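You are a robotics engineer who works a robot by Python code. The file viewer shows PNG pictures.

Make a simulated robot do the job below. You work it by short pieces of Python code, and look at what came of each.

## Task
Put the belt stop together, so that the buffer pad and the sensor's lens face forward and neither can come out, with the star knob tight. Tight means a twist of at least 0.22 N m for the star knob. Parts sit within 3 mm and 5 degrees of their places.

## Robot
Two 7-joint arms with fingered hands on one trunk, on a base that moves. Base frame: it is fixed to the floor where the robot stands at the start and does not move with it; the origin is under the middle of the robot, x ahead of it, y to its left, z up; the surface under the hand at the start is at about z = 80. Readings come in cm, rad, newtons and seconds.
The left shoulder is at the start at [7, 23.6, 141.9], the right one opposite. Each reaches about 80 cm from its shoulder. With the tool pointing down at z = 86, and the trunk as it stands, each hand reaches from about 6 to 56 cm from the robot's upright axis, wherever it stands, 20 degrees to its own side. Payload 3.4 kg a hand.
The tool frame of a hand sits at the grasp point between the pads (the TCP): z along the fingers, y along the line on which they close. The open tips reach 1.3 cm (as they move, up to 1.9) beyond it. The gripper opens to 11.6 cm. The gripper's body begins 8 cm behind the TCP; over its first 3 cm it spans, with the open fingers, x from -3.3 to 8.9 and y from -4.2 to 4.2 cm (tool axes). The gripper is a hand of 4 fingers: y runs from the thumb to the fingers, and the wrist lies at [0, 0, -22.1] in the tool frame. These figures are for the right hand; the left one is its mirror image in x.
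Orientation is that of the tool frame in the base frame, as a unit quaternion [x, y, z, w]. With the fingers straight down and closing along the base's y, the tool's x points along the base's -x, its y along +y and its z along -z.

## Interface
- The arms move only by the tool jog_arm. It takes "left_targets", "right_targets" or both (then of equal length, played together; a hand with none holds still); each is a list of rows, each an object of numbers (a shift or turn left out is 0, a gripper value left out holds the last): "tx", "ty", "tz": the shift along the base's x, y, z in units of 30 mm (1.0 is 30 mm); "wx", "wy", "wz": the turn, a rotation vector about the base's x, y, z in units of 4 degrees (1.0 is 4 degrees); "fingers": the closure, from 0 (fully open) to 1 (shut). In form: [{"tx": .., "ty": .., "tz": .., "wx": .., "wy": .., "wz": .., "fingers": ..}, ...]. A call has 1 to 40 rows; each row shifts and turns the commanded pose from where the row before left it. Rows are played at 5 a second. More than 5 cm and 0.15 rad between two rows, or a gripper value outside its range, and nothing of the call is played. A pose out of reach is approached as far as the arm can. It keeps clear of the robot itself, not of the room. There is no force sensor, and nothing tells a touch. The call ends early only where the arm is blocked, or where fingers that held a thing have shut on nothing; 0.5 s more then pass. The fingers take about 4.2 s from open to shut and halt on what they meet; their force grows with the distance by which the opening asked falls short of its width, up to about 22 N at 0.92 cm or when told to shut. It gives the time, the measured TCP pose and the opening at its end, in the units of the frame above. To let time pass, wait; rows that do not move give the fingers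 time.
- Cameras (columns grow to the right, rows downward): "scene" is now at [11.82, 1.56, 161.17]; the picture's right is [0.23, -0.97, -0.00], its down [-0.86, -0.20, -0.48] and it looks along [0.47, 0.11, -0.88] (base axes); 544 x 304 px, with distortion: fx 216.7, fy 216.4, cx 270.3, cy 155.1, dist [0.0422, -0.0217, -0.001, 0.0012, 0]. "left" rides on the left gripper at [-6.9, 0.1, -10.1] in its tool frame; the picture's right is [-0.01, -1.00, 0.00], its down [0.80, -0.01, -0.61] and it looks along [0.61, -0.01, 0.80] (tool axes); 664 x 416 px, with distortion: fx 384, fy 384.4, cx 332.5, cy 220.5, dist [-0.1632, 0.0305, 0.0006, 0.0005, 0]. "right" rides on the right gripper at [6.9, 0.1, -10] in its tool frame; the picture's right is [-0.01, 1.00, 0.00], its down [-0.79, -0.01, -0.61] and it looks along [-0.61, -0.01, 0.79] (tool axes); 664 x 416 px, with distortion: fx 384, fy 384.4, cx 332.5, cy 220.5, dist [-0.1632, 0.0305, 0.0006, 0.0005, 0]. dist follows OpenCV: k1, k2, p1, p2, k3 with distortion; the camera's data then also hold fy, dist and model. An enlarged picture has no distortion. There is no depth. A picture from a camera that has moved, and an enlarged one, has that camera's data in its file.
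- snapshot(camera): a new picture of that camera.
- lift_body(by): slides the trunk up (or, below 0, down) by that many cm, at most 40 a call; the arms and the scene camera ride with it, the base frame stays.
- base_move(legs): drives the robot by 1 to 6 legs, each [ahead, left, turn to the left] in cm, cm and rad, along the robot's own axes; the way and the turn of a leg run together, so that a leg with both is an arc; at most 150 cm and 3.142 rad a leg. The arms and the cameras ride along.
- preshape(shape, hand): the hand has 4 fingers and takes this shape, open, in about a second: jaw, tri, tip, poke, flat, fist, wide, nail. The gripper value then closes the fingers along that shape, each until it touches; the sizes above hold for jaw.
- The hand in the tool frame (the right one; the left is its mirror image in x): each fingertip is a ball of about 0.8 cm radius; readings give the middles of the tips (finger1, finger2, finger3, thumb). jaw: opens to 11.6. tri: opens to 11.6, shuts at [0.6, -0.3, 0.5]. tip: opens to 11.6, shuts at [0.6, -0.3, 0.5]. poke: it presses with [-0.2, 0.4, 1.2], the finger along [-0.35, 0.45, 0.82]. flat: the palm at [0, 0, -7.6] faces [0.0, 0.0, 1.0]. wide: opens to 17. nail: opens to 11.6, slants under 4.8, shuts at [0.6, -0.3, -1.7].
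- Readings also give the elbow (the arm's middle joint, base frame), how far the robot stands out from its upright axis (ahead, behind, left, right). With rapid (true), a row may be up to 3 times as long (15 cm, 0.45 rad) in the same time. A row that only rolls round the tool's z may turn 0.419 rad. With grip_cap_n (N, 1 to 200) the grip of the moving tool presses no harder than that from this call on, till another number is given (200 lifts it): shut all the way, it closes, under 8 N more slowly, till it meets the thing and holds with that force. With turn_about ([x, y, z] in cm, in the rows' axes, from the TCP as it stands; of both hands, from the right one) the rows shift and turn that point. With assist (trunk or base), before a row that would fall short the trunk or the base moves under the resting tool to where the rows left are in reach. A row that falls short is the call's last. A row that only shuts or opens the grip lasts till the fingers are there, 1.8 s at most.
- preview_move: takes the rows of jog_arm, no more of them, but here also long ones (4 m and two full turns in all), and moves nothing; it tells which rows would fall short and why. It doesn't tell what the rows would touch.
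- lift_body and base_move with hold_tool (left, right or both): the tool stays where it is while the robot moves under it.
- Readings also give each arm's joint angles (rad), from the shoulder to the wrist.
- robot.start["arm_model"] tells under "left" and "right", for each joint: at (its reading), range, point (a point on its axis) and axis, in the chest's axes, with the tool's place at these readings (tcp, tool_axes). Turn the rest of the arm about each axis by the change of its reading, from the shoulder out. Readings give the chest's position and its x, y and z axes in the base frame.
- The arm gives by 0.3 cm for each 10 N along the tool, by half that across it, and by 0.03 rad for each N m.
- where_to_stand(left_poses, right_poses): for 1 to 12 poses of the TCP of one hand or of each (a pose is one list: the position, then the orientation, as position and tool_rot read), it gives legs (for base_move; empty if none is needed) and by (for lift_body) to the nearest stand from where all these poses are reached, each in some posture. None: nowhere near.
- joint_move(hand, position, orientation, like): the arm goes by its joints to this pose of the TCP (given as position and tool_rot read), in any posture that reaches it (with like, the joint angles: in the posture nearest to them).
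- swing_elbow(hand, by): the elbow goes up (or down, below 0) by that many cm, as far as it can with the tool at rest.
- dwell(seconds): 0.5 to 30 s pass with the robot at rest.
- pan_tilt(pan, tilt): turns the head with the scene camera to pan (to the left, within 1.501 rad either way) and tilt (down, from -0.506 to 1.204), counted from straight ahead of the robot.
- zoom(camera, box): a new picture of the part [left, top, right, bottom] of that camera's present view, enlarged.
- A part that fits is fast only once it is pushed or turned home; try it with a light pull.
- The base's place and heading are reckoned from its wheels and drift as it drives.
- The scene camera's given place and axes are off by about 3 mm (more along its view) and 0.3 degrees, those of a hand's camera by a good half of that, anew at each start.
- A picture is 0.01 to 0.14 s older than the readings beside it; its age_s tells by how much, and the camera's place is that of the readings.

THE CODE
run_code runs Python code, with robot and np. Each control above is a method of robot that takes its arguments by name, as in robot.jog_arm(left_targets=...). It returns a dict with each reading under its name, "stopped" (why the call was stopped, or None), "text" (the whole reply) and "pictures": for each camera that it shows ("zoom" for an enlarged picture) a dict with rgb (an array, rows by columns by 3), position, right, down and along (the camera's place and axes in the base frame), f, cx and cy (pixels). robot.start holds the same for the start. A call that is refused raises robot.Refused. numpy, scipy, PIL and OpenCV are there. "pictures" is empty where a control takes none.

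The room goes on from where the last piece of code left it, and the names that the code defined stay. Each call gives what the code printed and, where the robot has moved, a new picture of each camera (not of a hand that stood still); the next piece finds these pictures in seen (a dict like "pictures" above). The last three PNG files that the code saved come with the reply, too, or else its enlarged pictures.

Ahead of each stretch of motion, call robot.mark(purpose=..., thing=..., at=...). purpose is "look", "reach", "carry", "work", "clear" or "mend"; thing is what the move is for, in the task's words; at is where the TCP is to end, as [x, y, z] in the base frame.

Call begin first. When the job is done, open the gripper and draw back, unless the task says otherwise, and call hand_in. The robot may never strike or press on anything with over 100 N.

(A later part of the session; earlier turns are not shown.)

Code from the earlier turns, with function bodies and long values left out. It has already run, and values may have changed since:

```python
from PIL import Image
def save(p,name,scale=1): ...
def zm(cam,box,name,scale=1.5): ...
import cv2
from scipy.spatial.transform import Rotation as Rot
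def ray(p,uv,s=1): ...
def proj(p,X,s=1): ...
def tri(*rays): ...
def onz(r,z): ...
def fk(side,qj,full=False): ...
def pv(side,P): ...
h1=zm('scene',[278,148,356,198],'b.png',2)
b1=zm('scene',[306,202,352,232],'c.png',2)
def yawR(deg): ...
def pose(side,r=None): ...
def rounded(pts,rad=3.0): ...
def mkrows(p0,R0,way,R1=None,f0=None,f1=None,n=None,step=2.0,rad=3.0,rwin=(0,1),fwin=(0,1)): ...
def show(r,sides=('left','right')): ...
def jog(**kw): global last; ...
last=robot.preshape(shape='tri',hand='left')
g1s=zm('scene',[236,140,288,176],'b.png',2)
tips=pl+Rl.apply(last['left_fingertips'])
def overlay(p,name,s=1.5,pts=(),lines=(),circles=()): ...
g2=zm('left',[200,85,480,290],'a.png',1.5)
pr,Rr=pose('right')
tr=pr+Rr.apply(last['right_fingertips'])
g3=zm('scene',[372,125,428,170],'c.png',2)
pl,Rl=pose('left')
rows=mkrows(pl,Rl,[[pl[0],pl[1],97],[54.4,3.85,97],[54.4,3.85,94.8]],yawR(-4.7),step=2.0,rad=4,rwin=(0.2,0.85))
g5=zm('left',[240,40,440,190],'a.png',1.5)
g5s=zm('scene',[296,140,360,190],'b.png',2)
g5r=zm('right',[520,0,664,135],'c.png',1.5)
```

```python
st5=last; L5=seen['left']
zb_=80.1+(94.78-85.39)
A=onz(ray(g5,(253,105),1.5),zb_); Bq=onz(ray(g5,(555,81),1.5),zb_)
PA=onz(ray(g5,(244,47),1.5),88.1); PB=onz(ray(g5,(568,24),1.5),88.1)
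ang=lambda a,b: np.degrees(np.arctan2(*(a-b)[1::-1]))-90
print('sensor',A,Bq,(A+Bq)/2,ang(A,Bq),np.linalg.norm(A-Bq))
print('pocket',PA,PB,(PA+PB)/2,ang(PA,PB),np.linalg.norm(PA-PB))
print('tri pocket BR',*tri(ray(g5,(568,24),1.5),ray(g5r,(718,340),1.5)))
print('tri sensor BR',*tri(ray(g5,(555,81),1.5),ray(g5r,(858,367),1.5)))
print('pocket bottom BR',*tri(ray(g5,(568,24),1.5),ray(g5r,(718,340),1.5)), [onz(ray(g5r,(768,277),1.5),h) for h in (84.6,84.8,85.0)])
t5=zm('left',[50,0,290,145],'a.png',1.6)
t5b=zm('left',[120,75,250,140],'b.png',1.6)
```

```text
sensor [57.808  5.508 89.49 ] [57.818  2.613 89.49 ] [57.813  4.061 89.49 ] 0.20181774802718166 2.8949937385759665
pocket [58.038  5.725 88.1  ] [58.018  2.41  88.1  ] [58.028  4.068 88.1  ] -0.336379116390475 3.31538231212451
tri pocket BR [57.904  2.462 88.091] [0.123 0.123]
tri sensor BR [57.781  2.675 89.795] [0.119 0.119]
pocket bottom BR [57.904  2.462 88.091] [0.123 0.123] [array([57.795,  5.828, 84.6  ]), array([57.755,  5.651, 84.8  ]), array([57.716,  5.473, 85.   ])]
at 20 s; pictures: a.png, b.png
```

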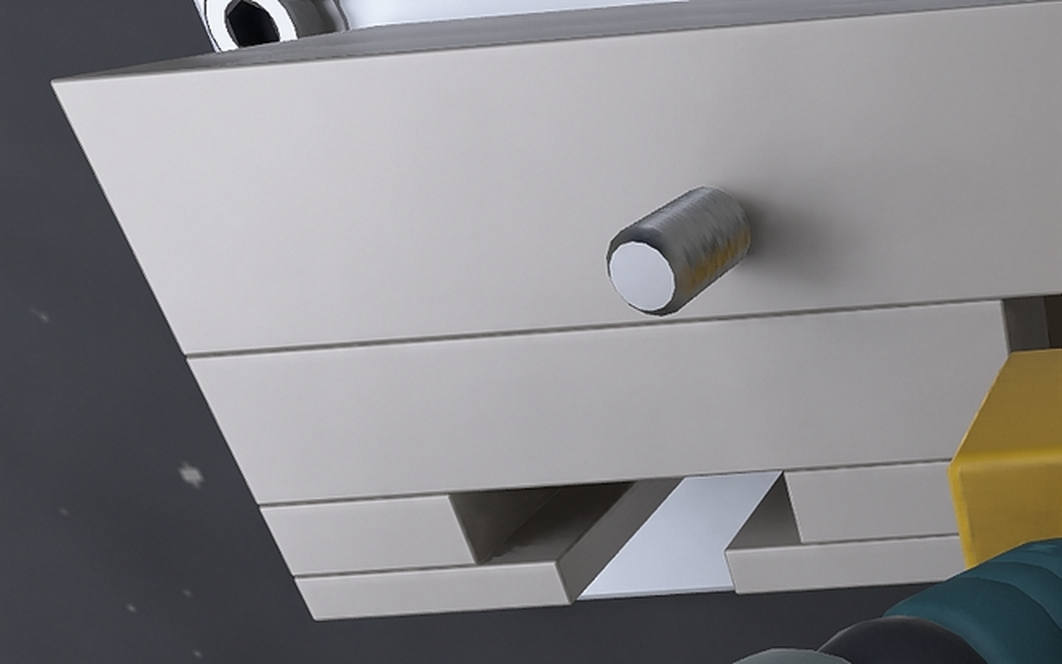

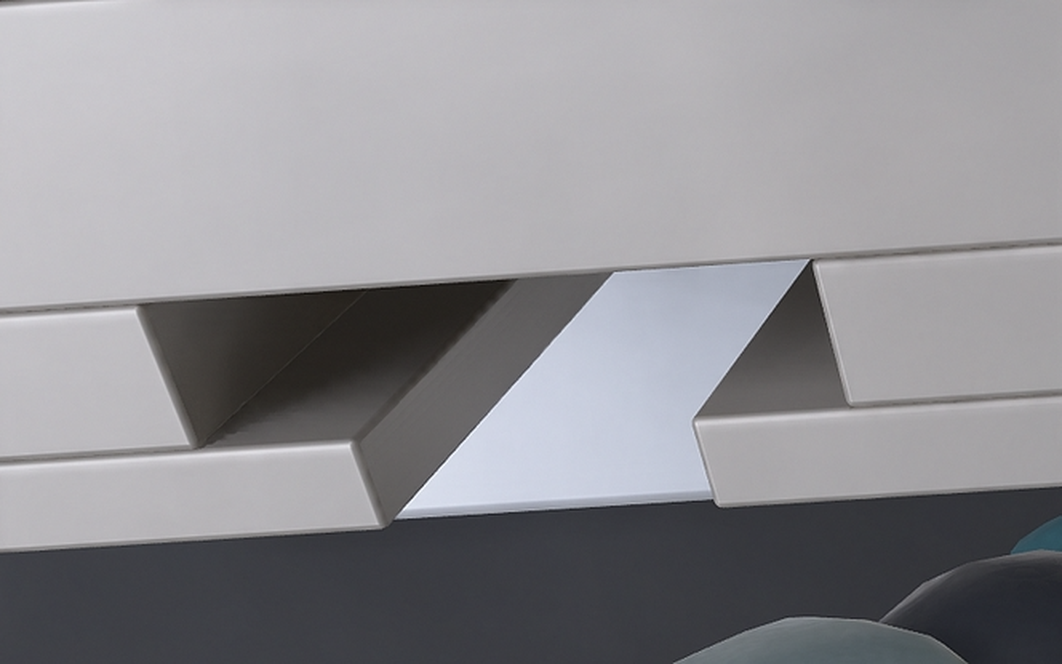

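```python
def onplane(r,p0,n):
    o,d=r; return o+d*np.dot(np.array(p0)-o,n)/np.dot(d,n)
top=onz(ray(h1,(685,323),2),88.1); print(top,'floor',onplane(ray(h1,(655,377),2),top,[1,0,0]),'plate',onplane(ray(h1,(627,425),2),top,[1,0,0]))
slot={k:onz(ray(t5b,uv,1.6),88.1) for k,uv in dict(bl=(139,304),br=(812,258),fl=(198,447),fr=(847,406),llb=(357,440),llf=(388,527),lrb=(693,417),lrf=(717,507)).items()}
for k,v in slot.items(): print(k,v)
print('corners',onz(ray(t5,(51,81),1.6),88.1),onz(ray(t5,(315,620),1.6),88.1))
print('stud',*tri(ray(t5,(642,276),1.6),ray(g5s,(460,200),2)))
pl,Rl=pose('left')
jog(left_targets=mkrows(pl,Rl,[[pl[0]+0.08,pl[1],93.75]],Rot.from_euler('z',-0.5,degrees=True)*Rl,n=3));
g6=zm('left',[240,40,440,190],'a.png',1.5)
```

```text
[54.464  5.97  88.1  ] floor [54.464  5.932 84.654] plate [54.464  5.926 81.294]
bl [56.346 12.767 88.1  ]
br [56.33   8.664 88.1  ]
fl [55.45  12.763 88.1  ]
fr [55.422  8.683 88.1  ]
llb [55.424 11.763 88.1  ]
llf [54.852 11.771 88.1  ]
lrb [55.421  9.646 88.1  ]
lrf [54.835  9.662 88.1  ]
corners [60.778 15.119 88.1  ] [54.875 15.146 88.1  ]
stud [58.91   8.929 90.061] [0.03 0.03]
t 21.8 stopped None
left [54.63  3.71 93.85] yaw/ry/rx [-5.158 -0.01   0.229] w 0.7 tri 
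  tips [[-1.91, 1.24, 0.38], [1.91, 0.48, 0.25], [1.96, -0.49, 0.34], [-1.89, -1.05, 0.32]] 
  q [0.997, -0.154, -1.314, 1.227, -2.227, 1.665, -0.393] elbow [43.12, 32.26, 114.95]
  out [52.0, 26.3, 29.4, 51.7] chest [13.71, 15.19, 128.89]
at 22 s; pictures: scene, left, a.png
```

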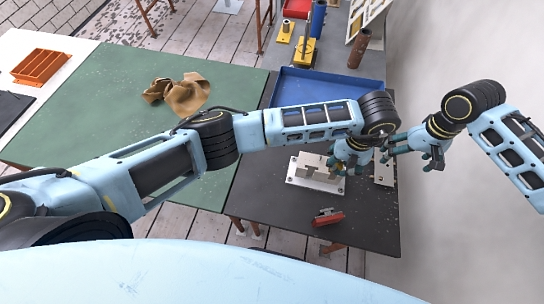

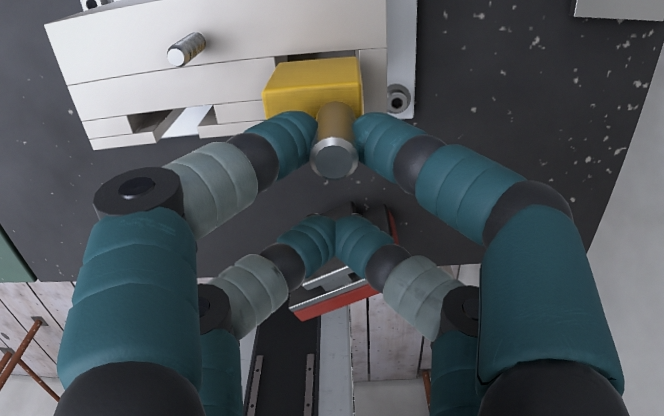

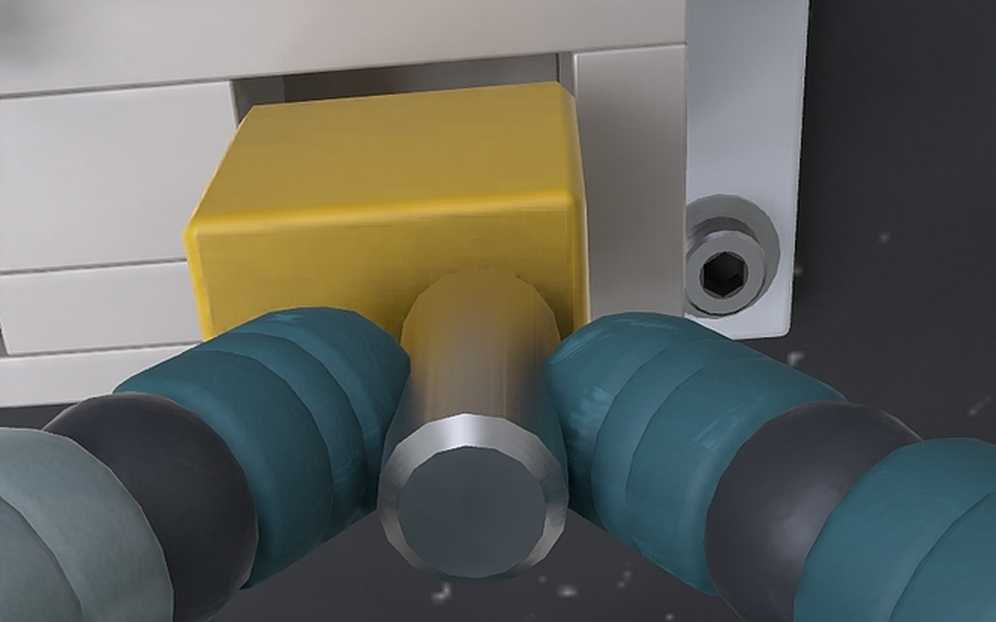

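```python
pl,Rl=pose('left')
jog(left_targets=mkrows(pl,Rl,[[pl[0],pl[1],92.6]],n=4));
g7=zm('left',[240,40,440,190],'a.png',1.5)
```

```text
t 23.1 stopped None
left [54.58  3.72 92.54] yaw/ry/rx [-5.158 -0.01   0.229] w 0.7 tri 
  tips [[-1.91, 1.24, 0.38], [1.91, 0.48, 0.25], [1.96, -0.49, 0.34], [-1.89, -1.05, 0.32]] 
  q [0.981, -0.152, -1.332, 1.208, -2.236, 1.635, -0.4] elbow [42.84, 32.45, 114.65]
  out [52.0, 26.3, 29.4, 51.7] chest [13.71, 15.19, 128.89]
at 23 s; pictures: scene, left, a.png
```

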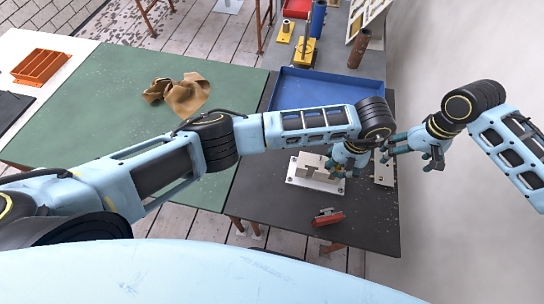

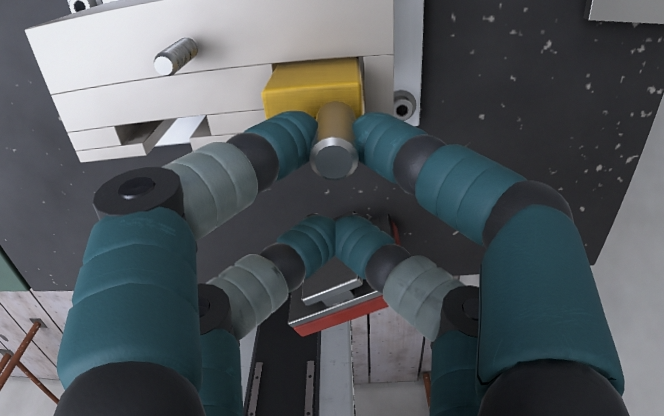

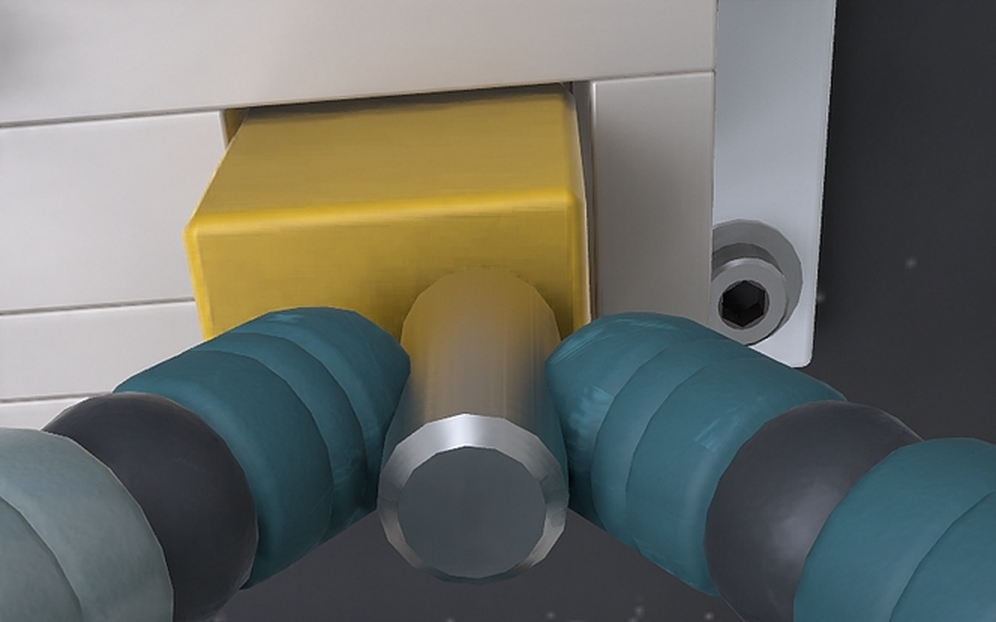

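```python
pl,Rl=pose('left')
jog(left_targets=mkrows(pl,Rl,[[pl[0],pl[1]-0.02,89.95]],n=6));
g8=zm('left',[240,40,440,190],'a.png',1.5)
g8r=zm('right',[520,0,664,135],'c.png',1.5)
```

```text
t 24.7 stopped None
left [54.76  3.81 89.81] yaw/ry/rx [-5.158 -0.01   0.229] w 0.7 tri 
  tips [[-1.91, 1.24, 0.38], [1.91, 0.48, 0.25], [1.96, -0.49, 0.34], [-1.89, -1.05, 0.32]] 
  q [0.956, -0.164, -1.361, 1.14, -2.251, 1.569, -0.426] elbow [42.22, 31.87, 113.82]
  out [52.0, 26.3, 29.4, 51.8] chest [13.69, 15.16, 128.89]
at 25 s; pictures: scene, left, a.png, c.png
```

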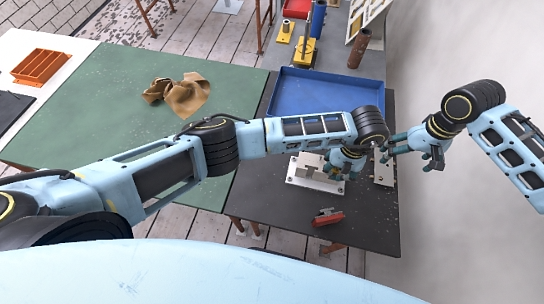

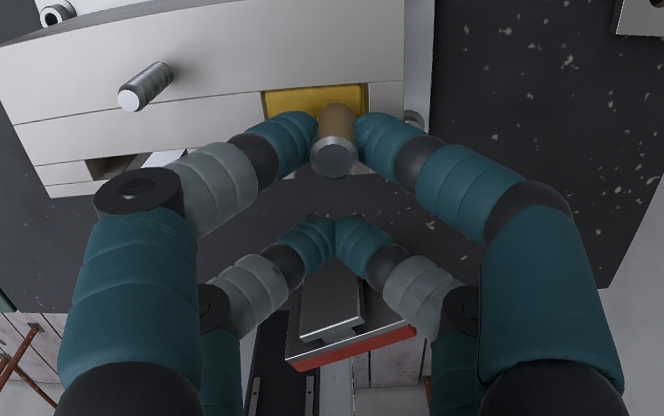

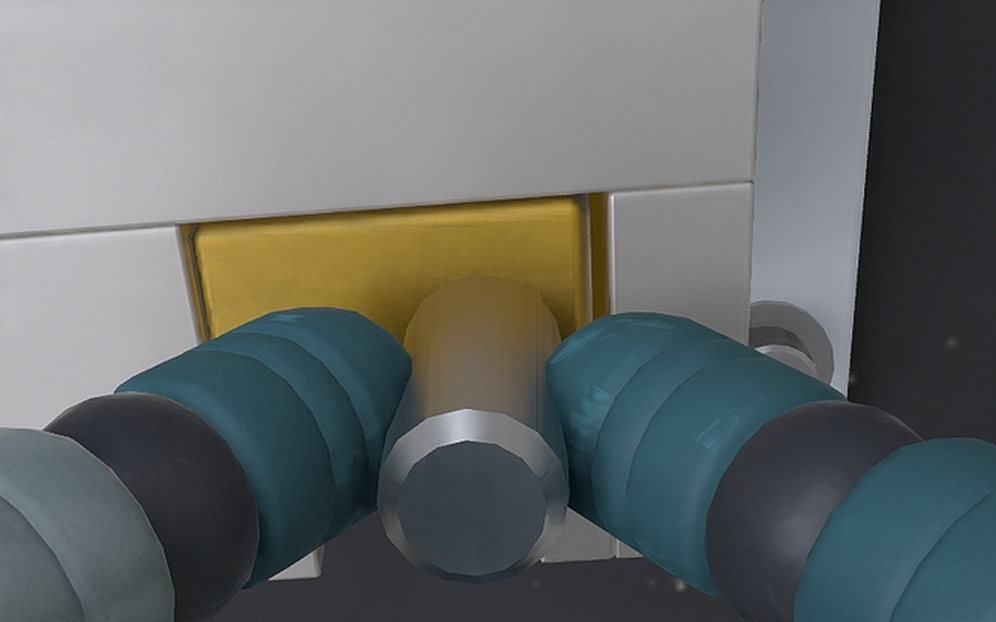

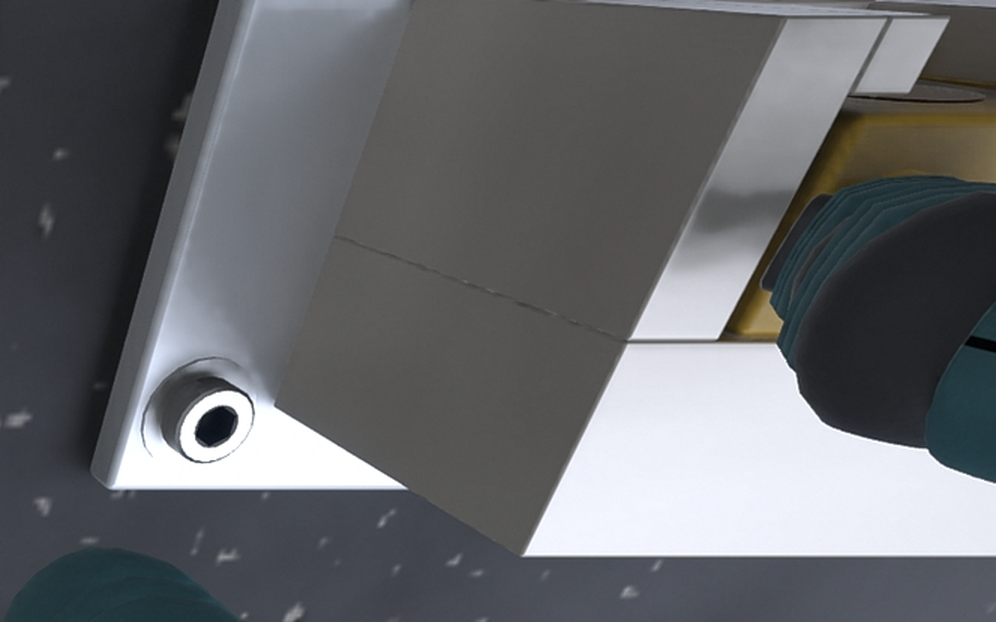

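```python
st8=last
b8=zm('left',[270,250,430,385],'x.png',1.5); t8=zm('left',[20,30,220,205],'y.png',1.5)
robot.mark(purpose="clear",thing="sensor",at=[54.7,3.8,93.5])
jog(left_targets=[dict(fingers=0.78)]);
robot.mark(purpose="reach",thing="buffer pad",at=[40.8,3.1,86.0])
pl,Rl=pose('left')
rows=mkrows(pl,Rl,[[pl[0],pl[1],94.0],[44,3.3,94],[40.8,3.1,91.0]],yawR(25.3),0.78,0.12,n=16,rad=2.0,rwin=(0.22,1),fwin=(0.1,1))
print(robot.preview_move(left_targets=rows)['text'])
jog(left_targets=rows);
b9=zm('left',[190,40,470,215],'a.png',1.5)
h9=zm('scene',[290,150,354,196],'b.png',2)
h9r=zm('right',[540,0,664,110],'c.png',1.5)
```

```text
t 25.8 stopped None
left [54.78  3.84 89.82] yaw/ry/rx [-5.158 -0.01   0.229] w 2.62 tri 
  tips [[-1.9, 2.12, 0.42], [1.87, 2.01, 0.46], [1.87, -2.06, 0.56], [-1.87, -2.12, 0.32]] 
  q [0.956, -0.164, -1.361, 1.14, -2.251, 1.571, -0.426] elbow [42.49, 32.02, 114.06]
  out [52.0, 26.3, 29.5, 51.7] chest [13.7, 15.19, 128.89]
every row is in reach
left fingertips at the last pose, as now bent (base frame): [[41.4, 5.8, 90.6], [38.0, 4.1, 90.6], [39.7, 0.5, 90.6], [43.2, 2.0, 90.7]]
t 29.5 stopped None
left [40.75  3.18 91.02] yaw/ry/rx [25.07  -0.137 -0.087] w 10.29 tri 
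  tips [[-1.86, 5.9, 0.43], [1.95, 5.94, 0.47], [1.94, -5.94, 0.51], [-1.9, -5.86, 0.4]] 
  q [0.82, -0.091, -1.504, 1.63, -2.323, 1.719, 0.499] elbow [40.12, 33.59, 110.62]
  out [52.0, 26.3, 29.1, 51.7] chest [13.77, 15.19, 128.88]
at 29 s; pictures: scene, left, a.png, b.png, c.png
```

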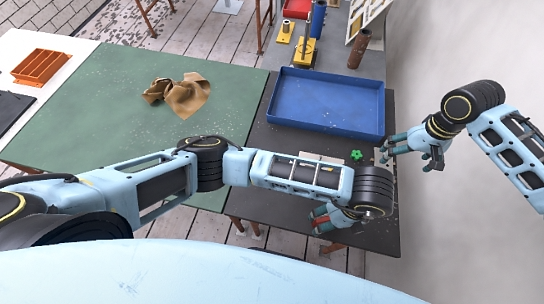

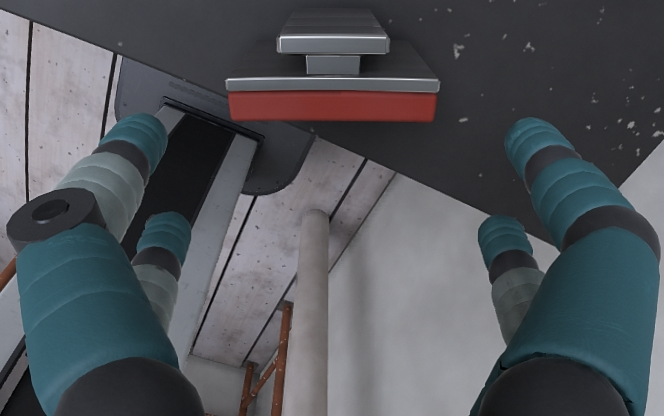

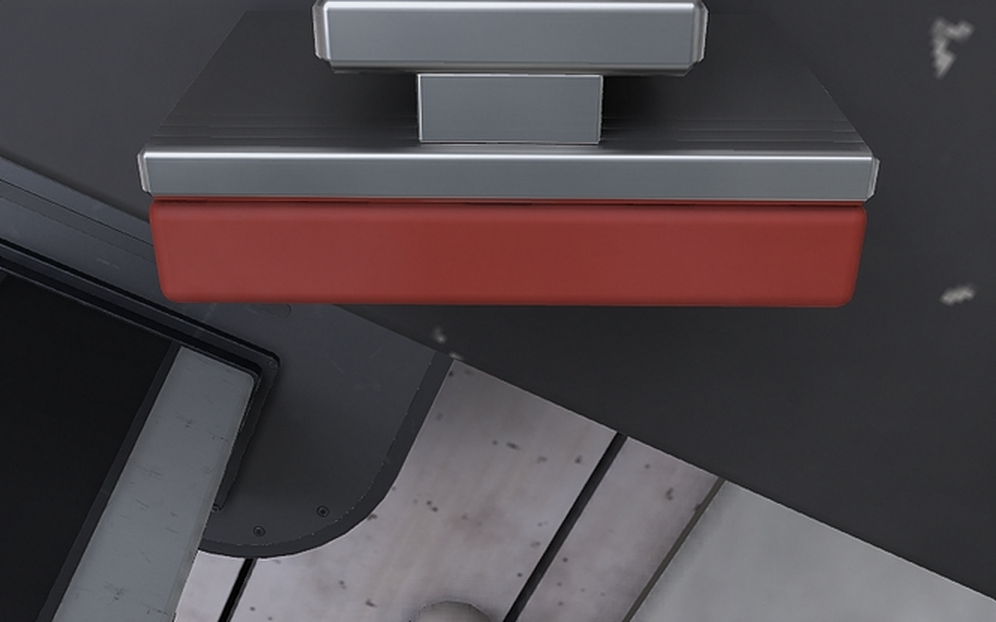

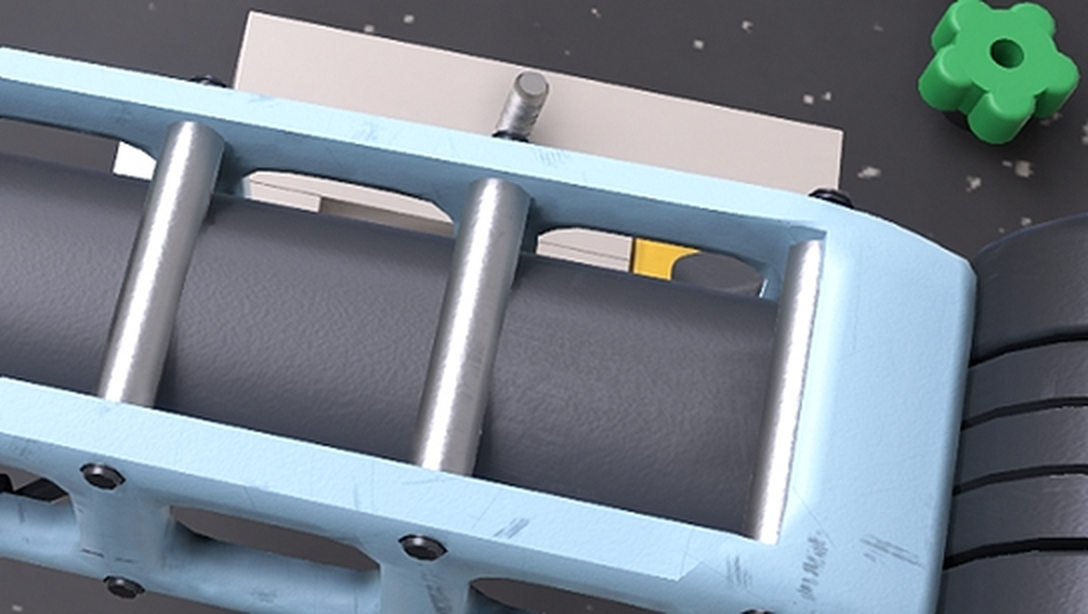

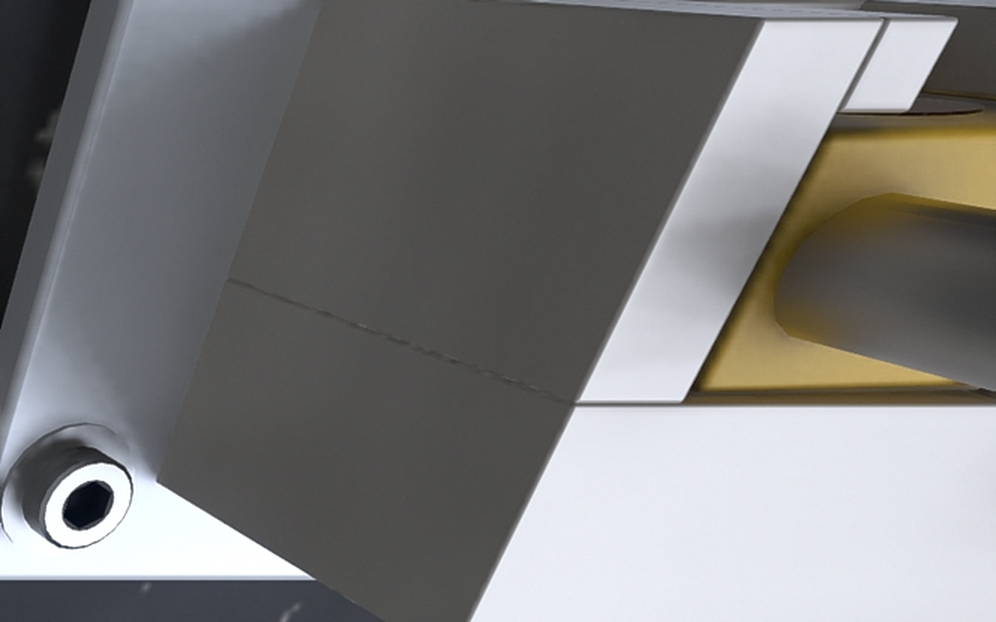

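```python
st9=last; pl,Rl=pose('left')
b9b=zm('left',[215,0,450,135],'a.png',1.6)
save(b8,'b.png',1.5)
T=lambda X: Rl.inv().apply(X-pl)
for k,uv in dict(plate_bl=(138,151),plate_br=(879,157),pad_fl=(163,302),pad_fr=(853,306),pad_bl=(149,203),pad_br=(867,207),neck_bl=(416,73),neck_br=(603,74),neck_fl=(420,143),neck_fr=(601,144)).items():
    X=onz(ray(b9,uv,1.5),86.65); print(k,X,T(X))
print(tri(ray(b9,(416,73),1.5),ray(b1,(460,210),2)),tri(ray(b9,(603,74),1.5),ray(b1,(593,181),2)))
```

```text
plate_bl [41.31   7.964 86.65 ] [-2.528  4.106  4.364]
plate_br [44.756  0.635 86.65 ] [-2.544 -3.992  4.383]
pad_fl [39.752  7.226 86.65 ] [-0.804  4.098  4.361]
pad_fr [43.213 -0.1   86.65 ] [-0.835 -4.004  4.381]
pad_bl [40.81   7.698 86.65 ] [-1.962  4.077  4.363]
pad_br [44.246  0.433 86.65 ] [-1.997 -3.959  4.382]
neck_bl [43.358  5.543 86.65 ] [-3.357  1.046  4.373]
neck_br [44.202  3.763 86.65 ] [-3.367 -0.924  4.377]
neck_fl [42.719  5.223 86.65 ] [-2.643  1.026  4.372]
neck_fr [43.561  3.444 86.65 ] [-2.652 -0.942  4.376]
(array([43.337,  5.524, 86.58 ]), array([0.017, 0.017])) (array([44.176,  3.742, 86.506]), array([0.003, 0.003]))
at 29 s; pictures: a.png, b.png
```

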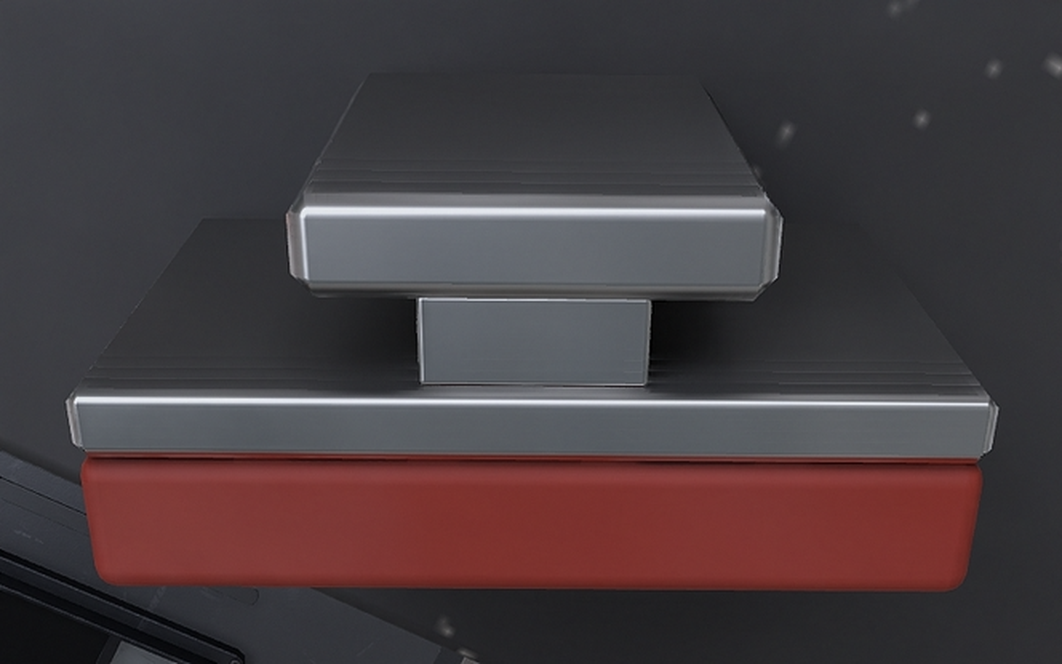

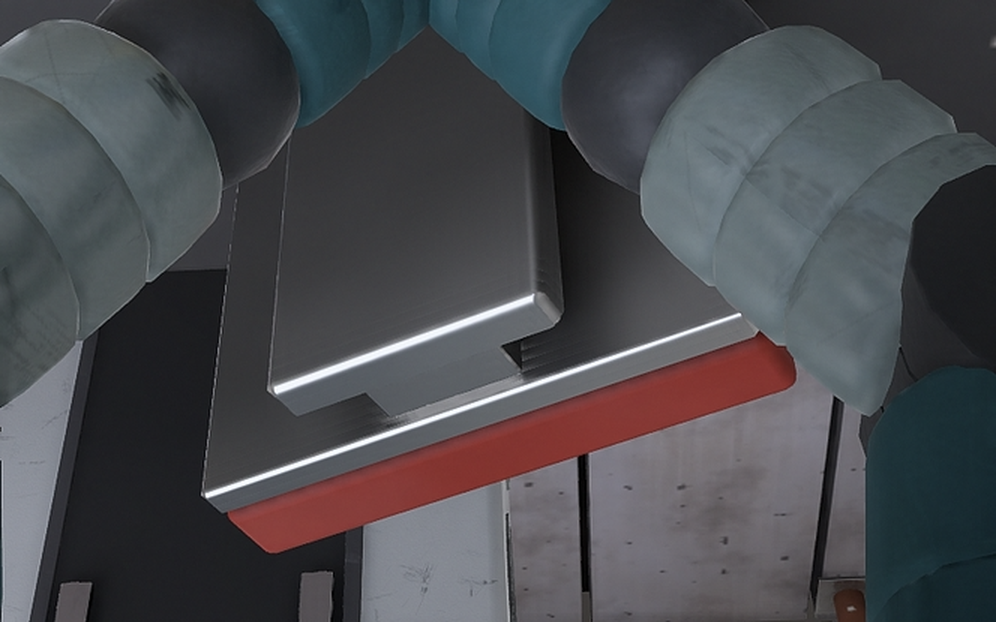

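```python
for k,uv in dict(T_bl=(302,194),T_br=(766,195),T_l=(286,212),T_r=(783,216),T_fl=(315,297),T_fr=(752,301)).items():
    X=onz(ray(b9b,uv,1.6),86.5); print(k,T(X))
for k,uv in dict(T_botl=(370,73),T_botr=(699,75),plate_botl=(203,219)).items():
    X=onz(ray(b9b,uv,1.6),80.12); print(k,T(X))
tgt=pl+Rl.apply([0.33,0.05,0]); tgt[2]=85.95
jog(left_targets=mkrows(pl,Rl,[tgt],yawR(25.25),0.12,0.2,n=6));
st10=last
b10=zm('left',[150,0,515,200],'a.png',1.6)
s10=zm('scene',[300,196,356,238],'b.png',2)
```

```text
T_bl [-4.103  1.965  4.522]
T_br [-4.133 -1.826  4.531]
T_l [-3.967  2.107  4.521]
T_r [-3.977 -1.982  4.531]
T_fl [-3.313  1.915  4.52 ]
T_fr [-3.317 -1.788  4.529]
T_botl [-4.163  1.93  10.902]
T_botr [-4.18  -1.788 10.911]
plate_botl [-2.635  3.989 10.895]
t 31.0 stopped None
left [40.23  3.02 86.05] yaw/ry/rx [25.654  0.137  0.086] w 9.12 tri 
  tips [[-1.89, 5.37, 0.32], [1.92, 5.47, 0.54], [1.93, -5.39, 0.53], [-1.89, -5.41, 0.4]] 
  q [0.77, -0.094, -1.58, 1.522, -2.374, 1.599, 0.482] elbow [39.02, 33.64, 109.51]
  out [52.0, 26.3, 29.1, 51.7] chest [13.77, 15.19, 128.88]
at 31 s; pictures: scene, left, a.png, b.png
```

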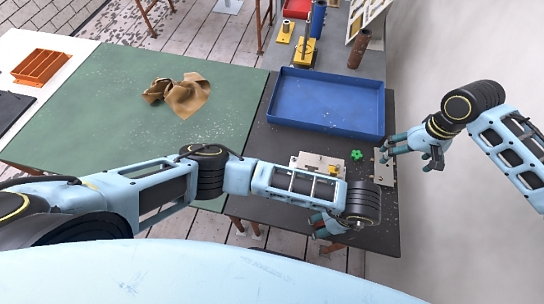

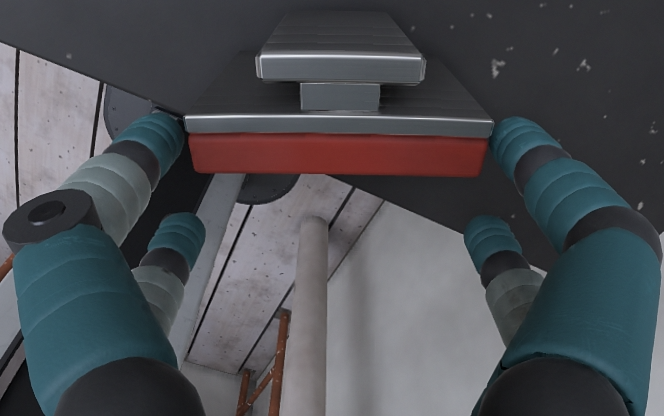

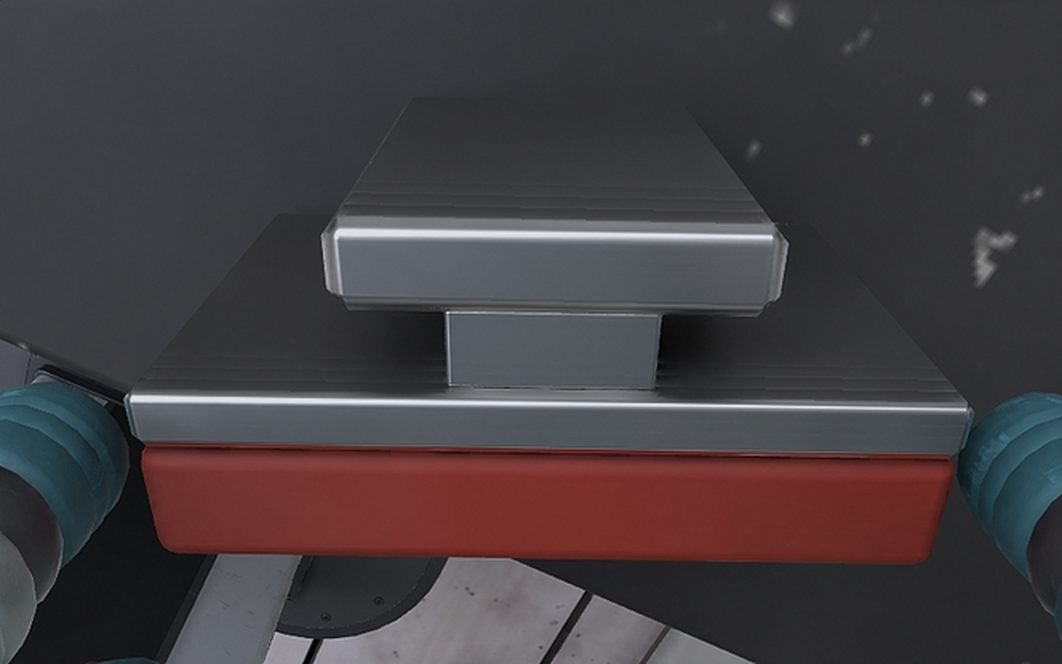

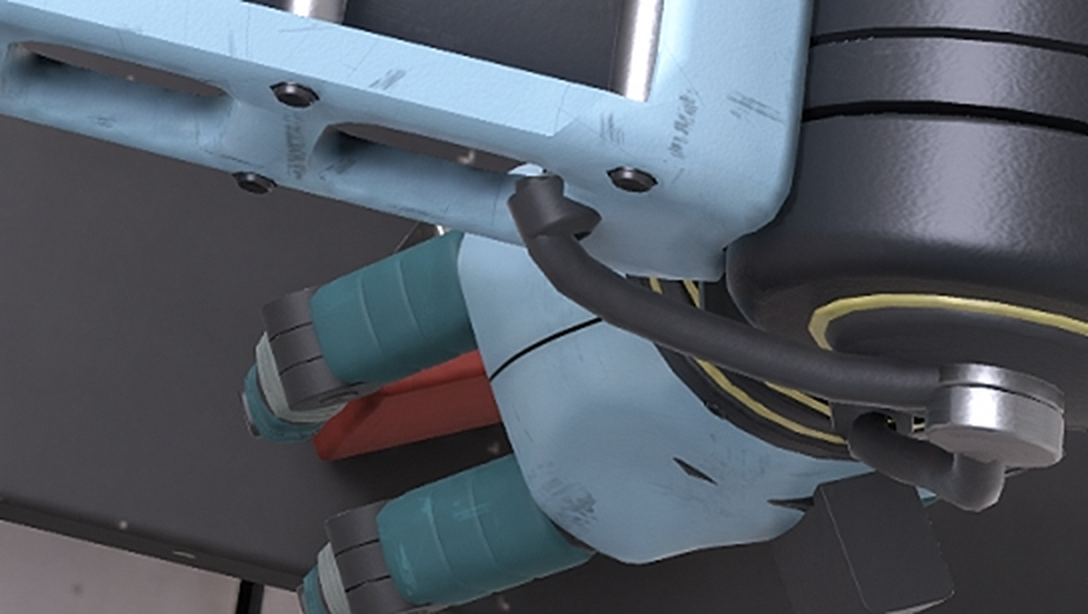

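```python
pl,Rl=pose('left')
T=lambda X: Rl.inv().apply(X-pl)
o={}
for k,uv in dict(pad_fl=(160,552),pad_fr=(930,563),pad_bl=(141,447),pad_br=(953,457),neck_bl=(444,311),neck_br=(661,313),neck_fl=(448,386),neck_fr=(656,389),T_bl=(336,215),T_br=(773,220)).items():
    o[k]=T(onz(ray(b10,uv,1.6),86.6)); print(k,o[k])
for k,uv in dict(T_botl=(410,97),T_botr=(686,100),plate_botl=(277,214)).items():
    print(k,T(onz(ray(b10,uv,1.6),80.12)))
print(tri(ray(b9,(416,73),1.5),ray(b10,(444,311),1.6)),tri(ray(b9,(603,74),1.5),ray(b10,(661,313),1.6)))
if -1.45<o['pad_fl'][0]<-0.95:
    jog(left_targets=[dict(fingers=0.45)],grip_cap_n=200)
    st11=last; b11=zm('left',[150,0,515,200],'a.png',1.6)
```

```text
pad_fl [-1.394  4.022 -0.542]
pad_fr [-1.328 -4.227 -0.562]
pad_bl [-2.592  3.953 -0.544]
pad_br [-2.553 -4.155 -0.564]
neck_bl [-3.948  0.876 -0.554]
neck_br [-3.946 -1.111 -0.559]
neck_fl [-3.242  0.87  -0.553]
neck_fr [-3.229 -1.124 -0.558]
T_bl [-4.758  1.775 -0.553]
T_br [-4.748 -2.016 -0.562]
T_botl [-4.841  1.745  5.927]
T_botr [-4.835 -2.049  5.918]
plate_botl [-3.33   3.789  5.934]
(array([43.157,  5.49 , 85.808]), array([0.018, 0.018])) (array([44.219,  3.728, 86.543]), array([0.041, 0.041]))
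t 32.4 stopped None
left [40.27  3.03 86.02] yaw/ry/rx [25.654  0.137  0.086] w 6.03 tri 
  tips [[-1.94, 4.7, 0.53], [1.85, 2.39, 0.32], [1.85, -2.47, 0.33], [-1.9, -4.35, 0.42]] 
  q [0.77, -0.094, -1.58, 1.522, -2.374, 1.597, 0.48] elbow [39.02, 33.64, 109.51]
  out [52.0, 26.3, 29.1, 51.7] chest [13.78, 15.17, 128.88]
at 32 s; pictures: scene, left, a.png
```

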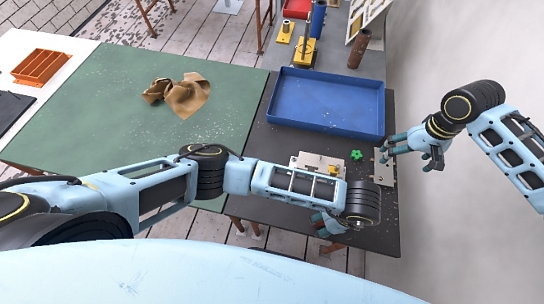

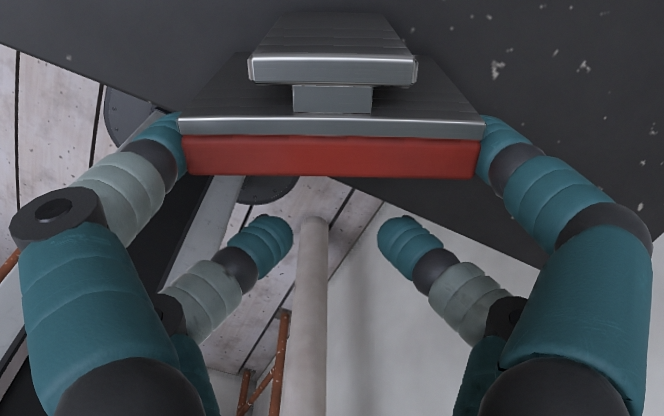

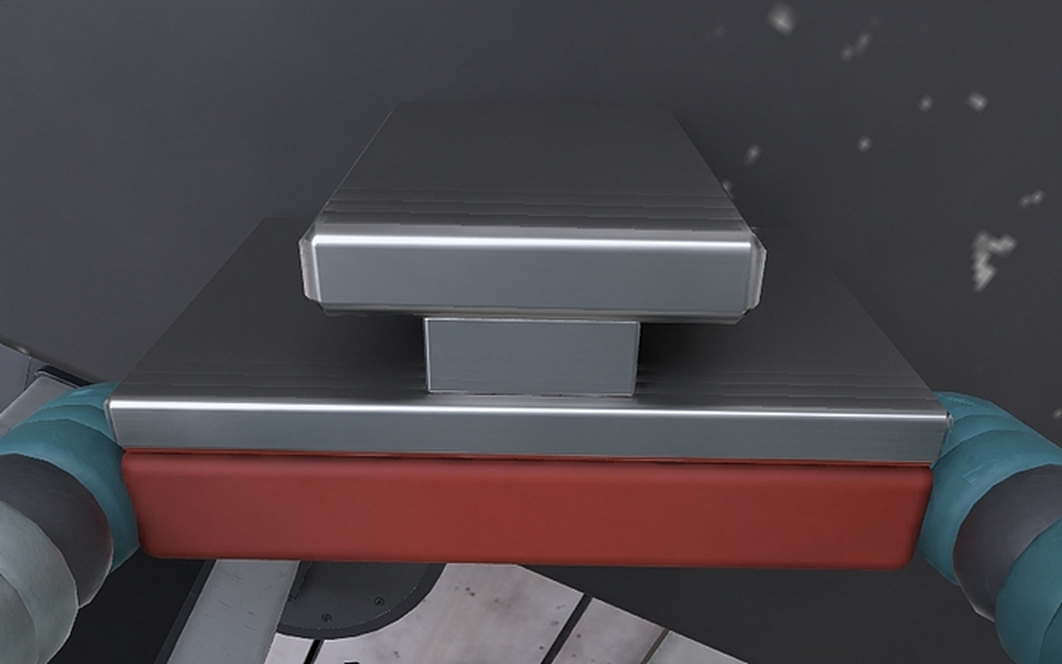

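```python
robot.mark(purpose="carry",thing="buffer pad",at=[51.5,10.7,87.1])
pl,Rl=pose('left')
jog(left_targets=mkrows(pl,Rl,[pl+[0,0,1.2]],n=3));
st12=last; b12=zm('left',[150,0,515,200],'a.png',1.6)
```

```text
t 33.6 stopped None
left [40.18  3.04 87.29] yaw/ry/rx [25.654  0.112 -0.025] w 6.4 tri 
  tips [[-1.95, 4.79, 0.46], [1.86, 2.98, 0.41], [1.92, -3.08, 0.37], [-1.87, -4.46, 0.53]] 
  q [0.784, -0.096, -1.566, 1.548, -2.36, 1.625, 0.49] elbow [39.48, 33.58, 109.58]
  out [52.0, 26.3, 29.1, 51.7] chest [13.79, 15.18, 128.88]
at 34 s; pictures: scene, left, a.png
```

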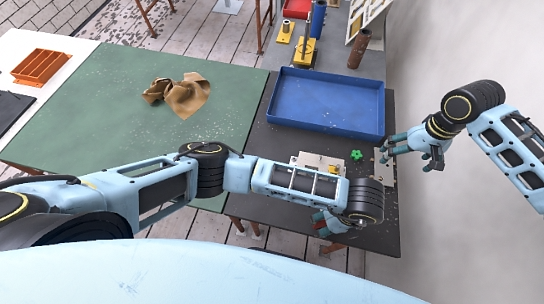

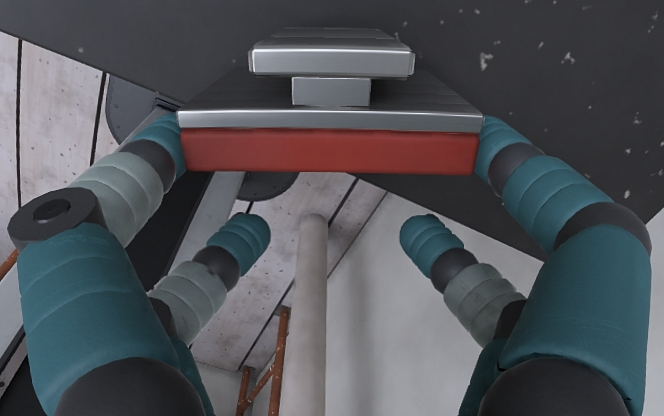

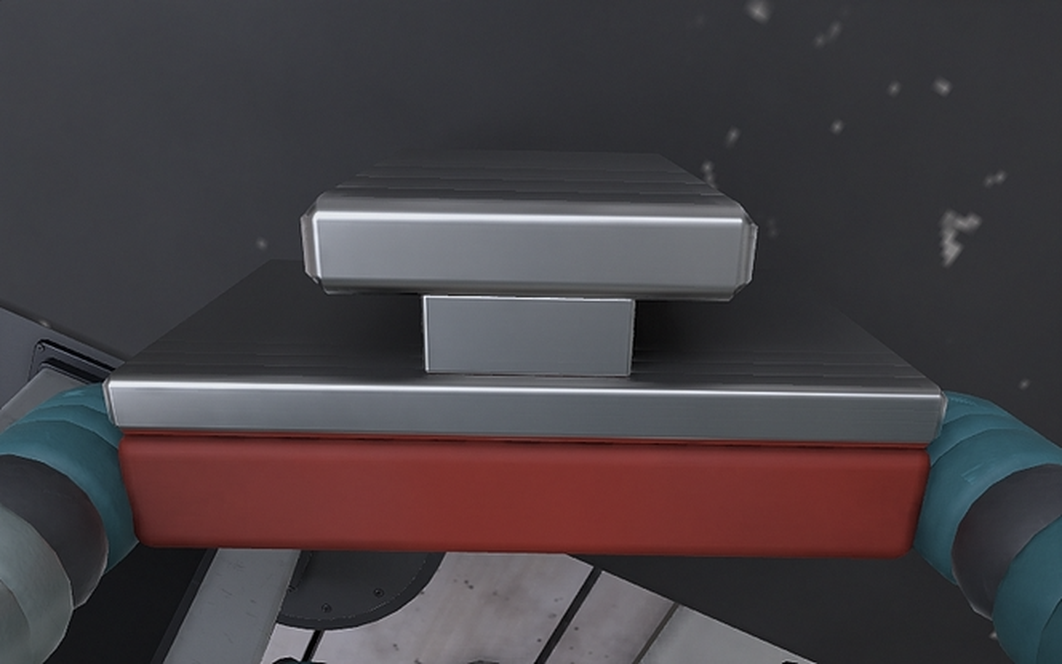

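```python
jog(left_targets=[dict(fingers=1.0)]);
st13=last; b13=zm('left',[150,0,515,200],'a.png',1.6)
def enh(p,name,s=1.6,lo=20,hi=110):
    a=np.clip((p['rgb'].astype(float)-lo)/(hi-lo),0,1)*255
    save({'rgb':a.astype(np.uint8)},name,s)
enh(b13,'b.png'); enh(b11,'c.png')
```

```text
t 34.4 stopped None
left [40.17  3.04 87.29] yaw/ry/rx [25.654  0.112 -0.025] w 5.38 tri 
  tips [[-1.98, 4.72, 0.35], [1.92, 0.65, -0.27], [1.94, -0.76, -0.33], [-1.89, -4.28, 0.37]] 
  q [0.784, -0.096, -1.566, 1.548, -2.36, 1.625, 0.49] elbow [39.48, 33.58, 109.58]
  out [52.0, 26.3, 29.1, 51.7] chest [13.79, 15.18, 128.88]
at 34 s; pictures: scene, left, a.png, b.png, c.png
```

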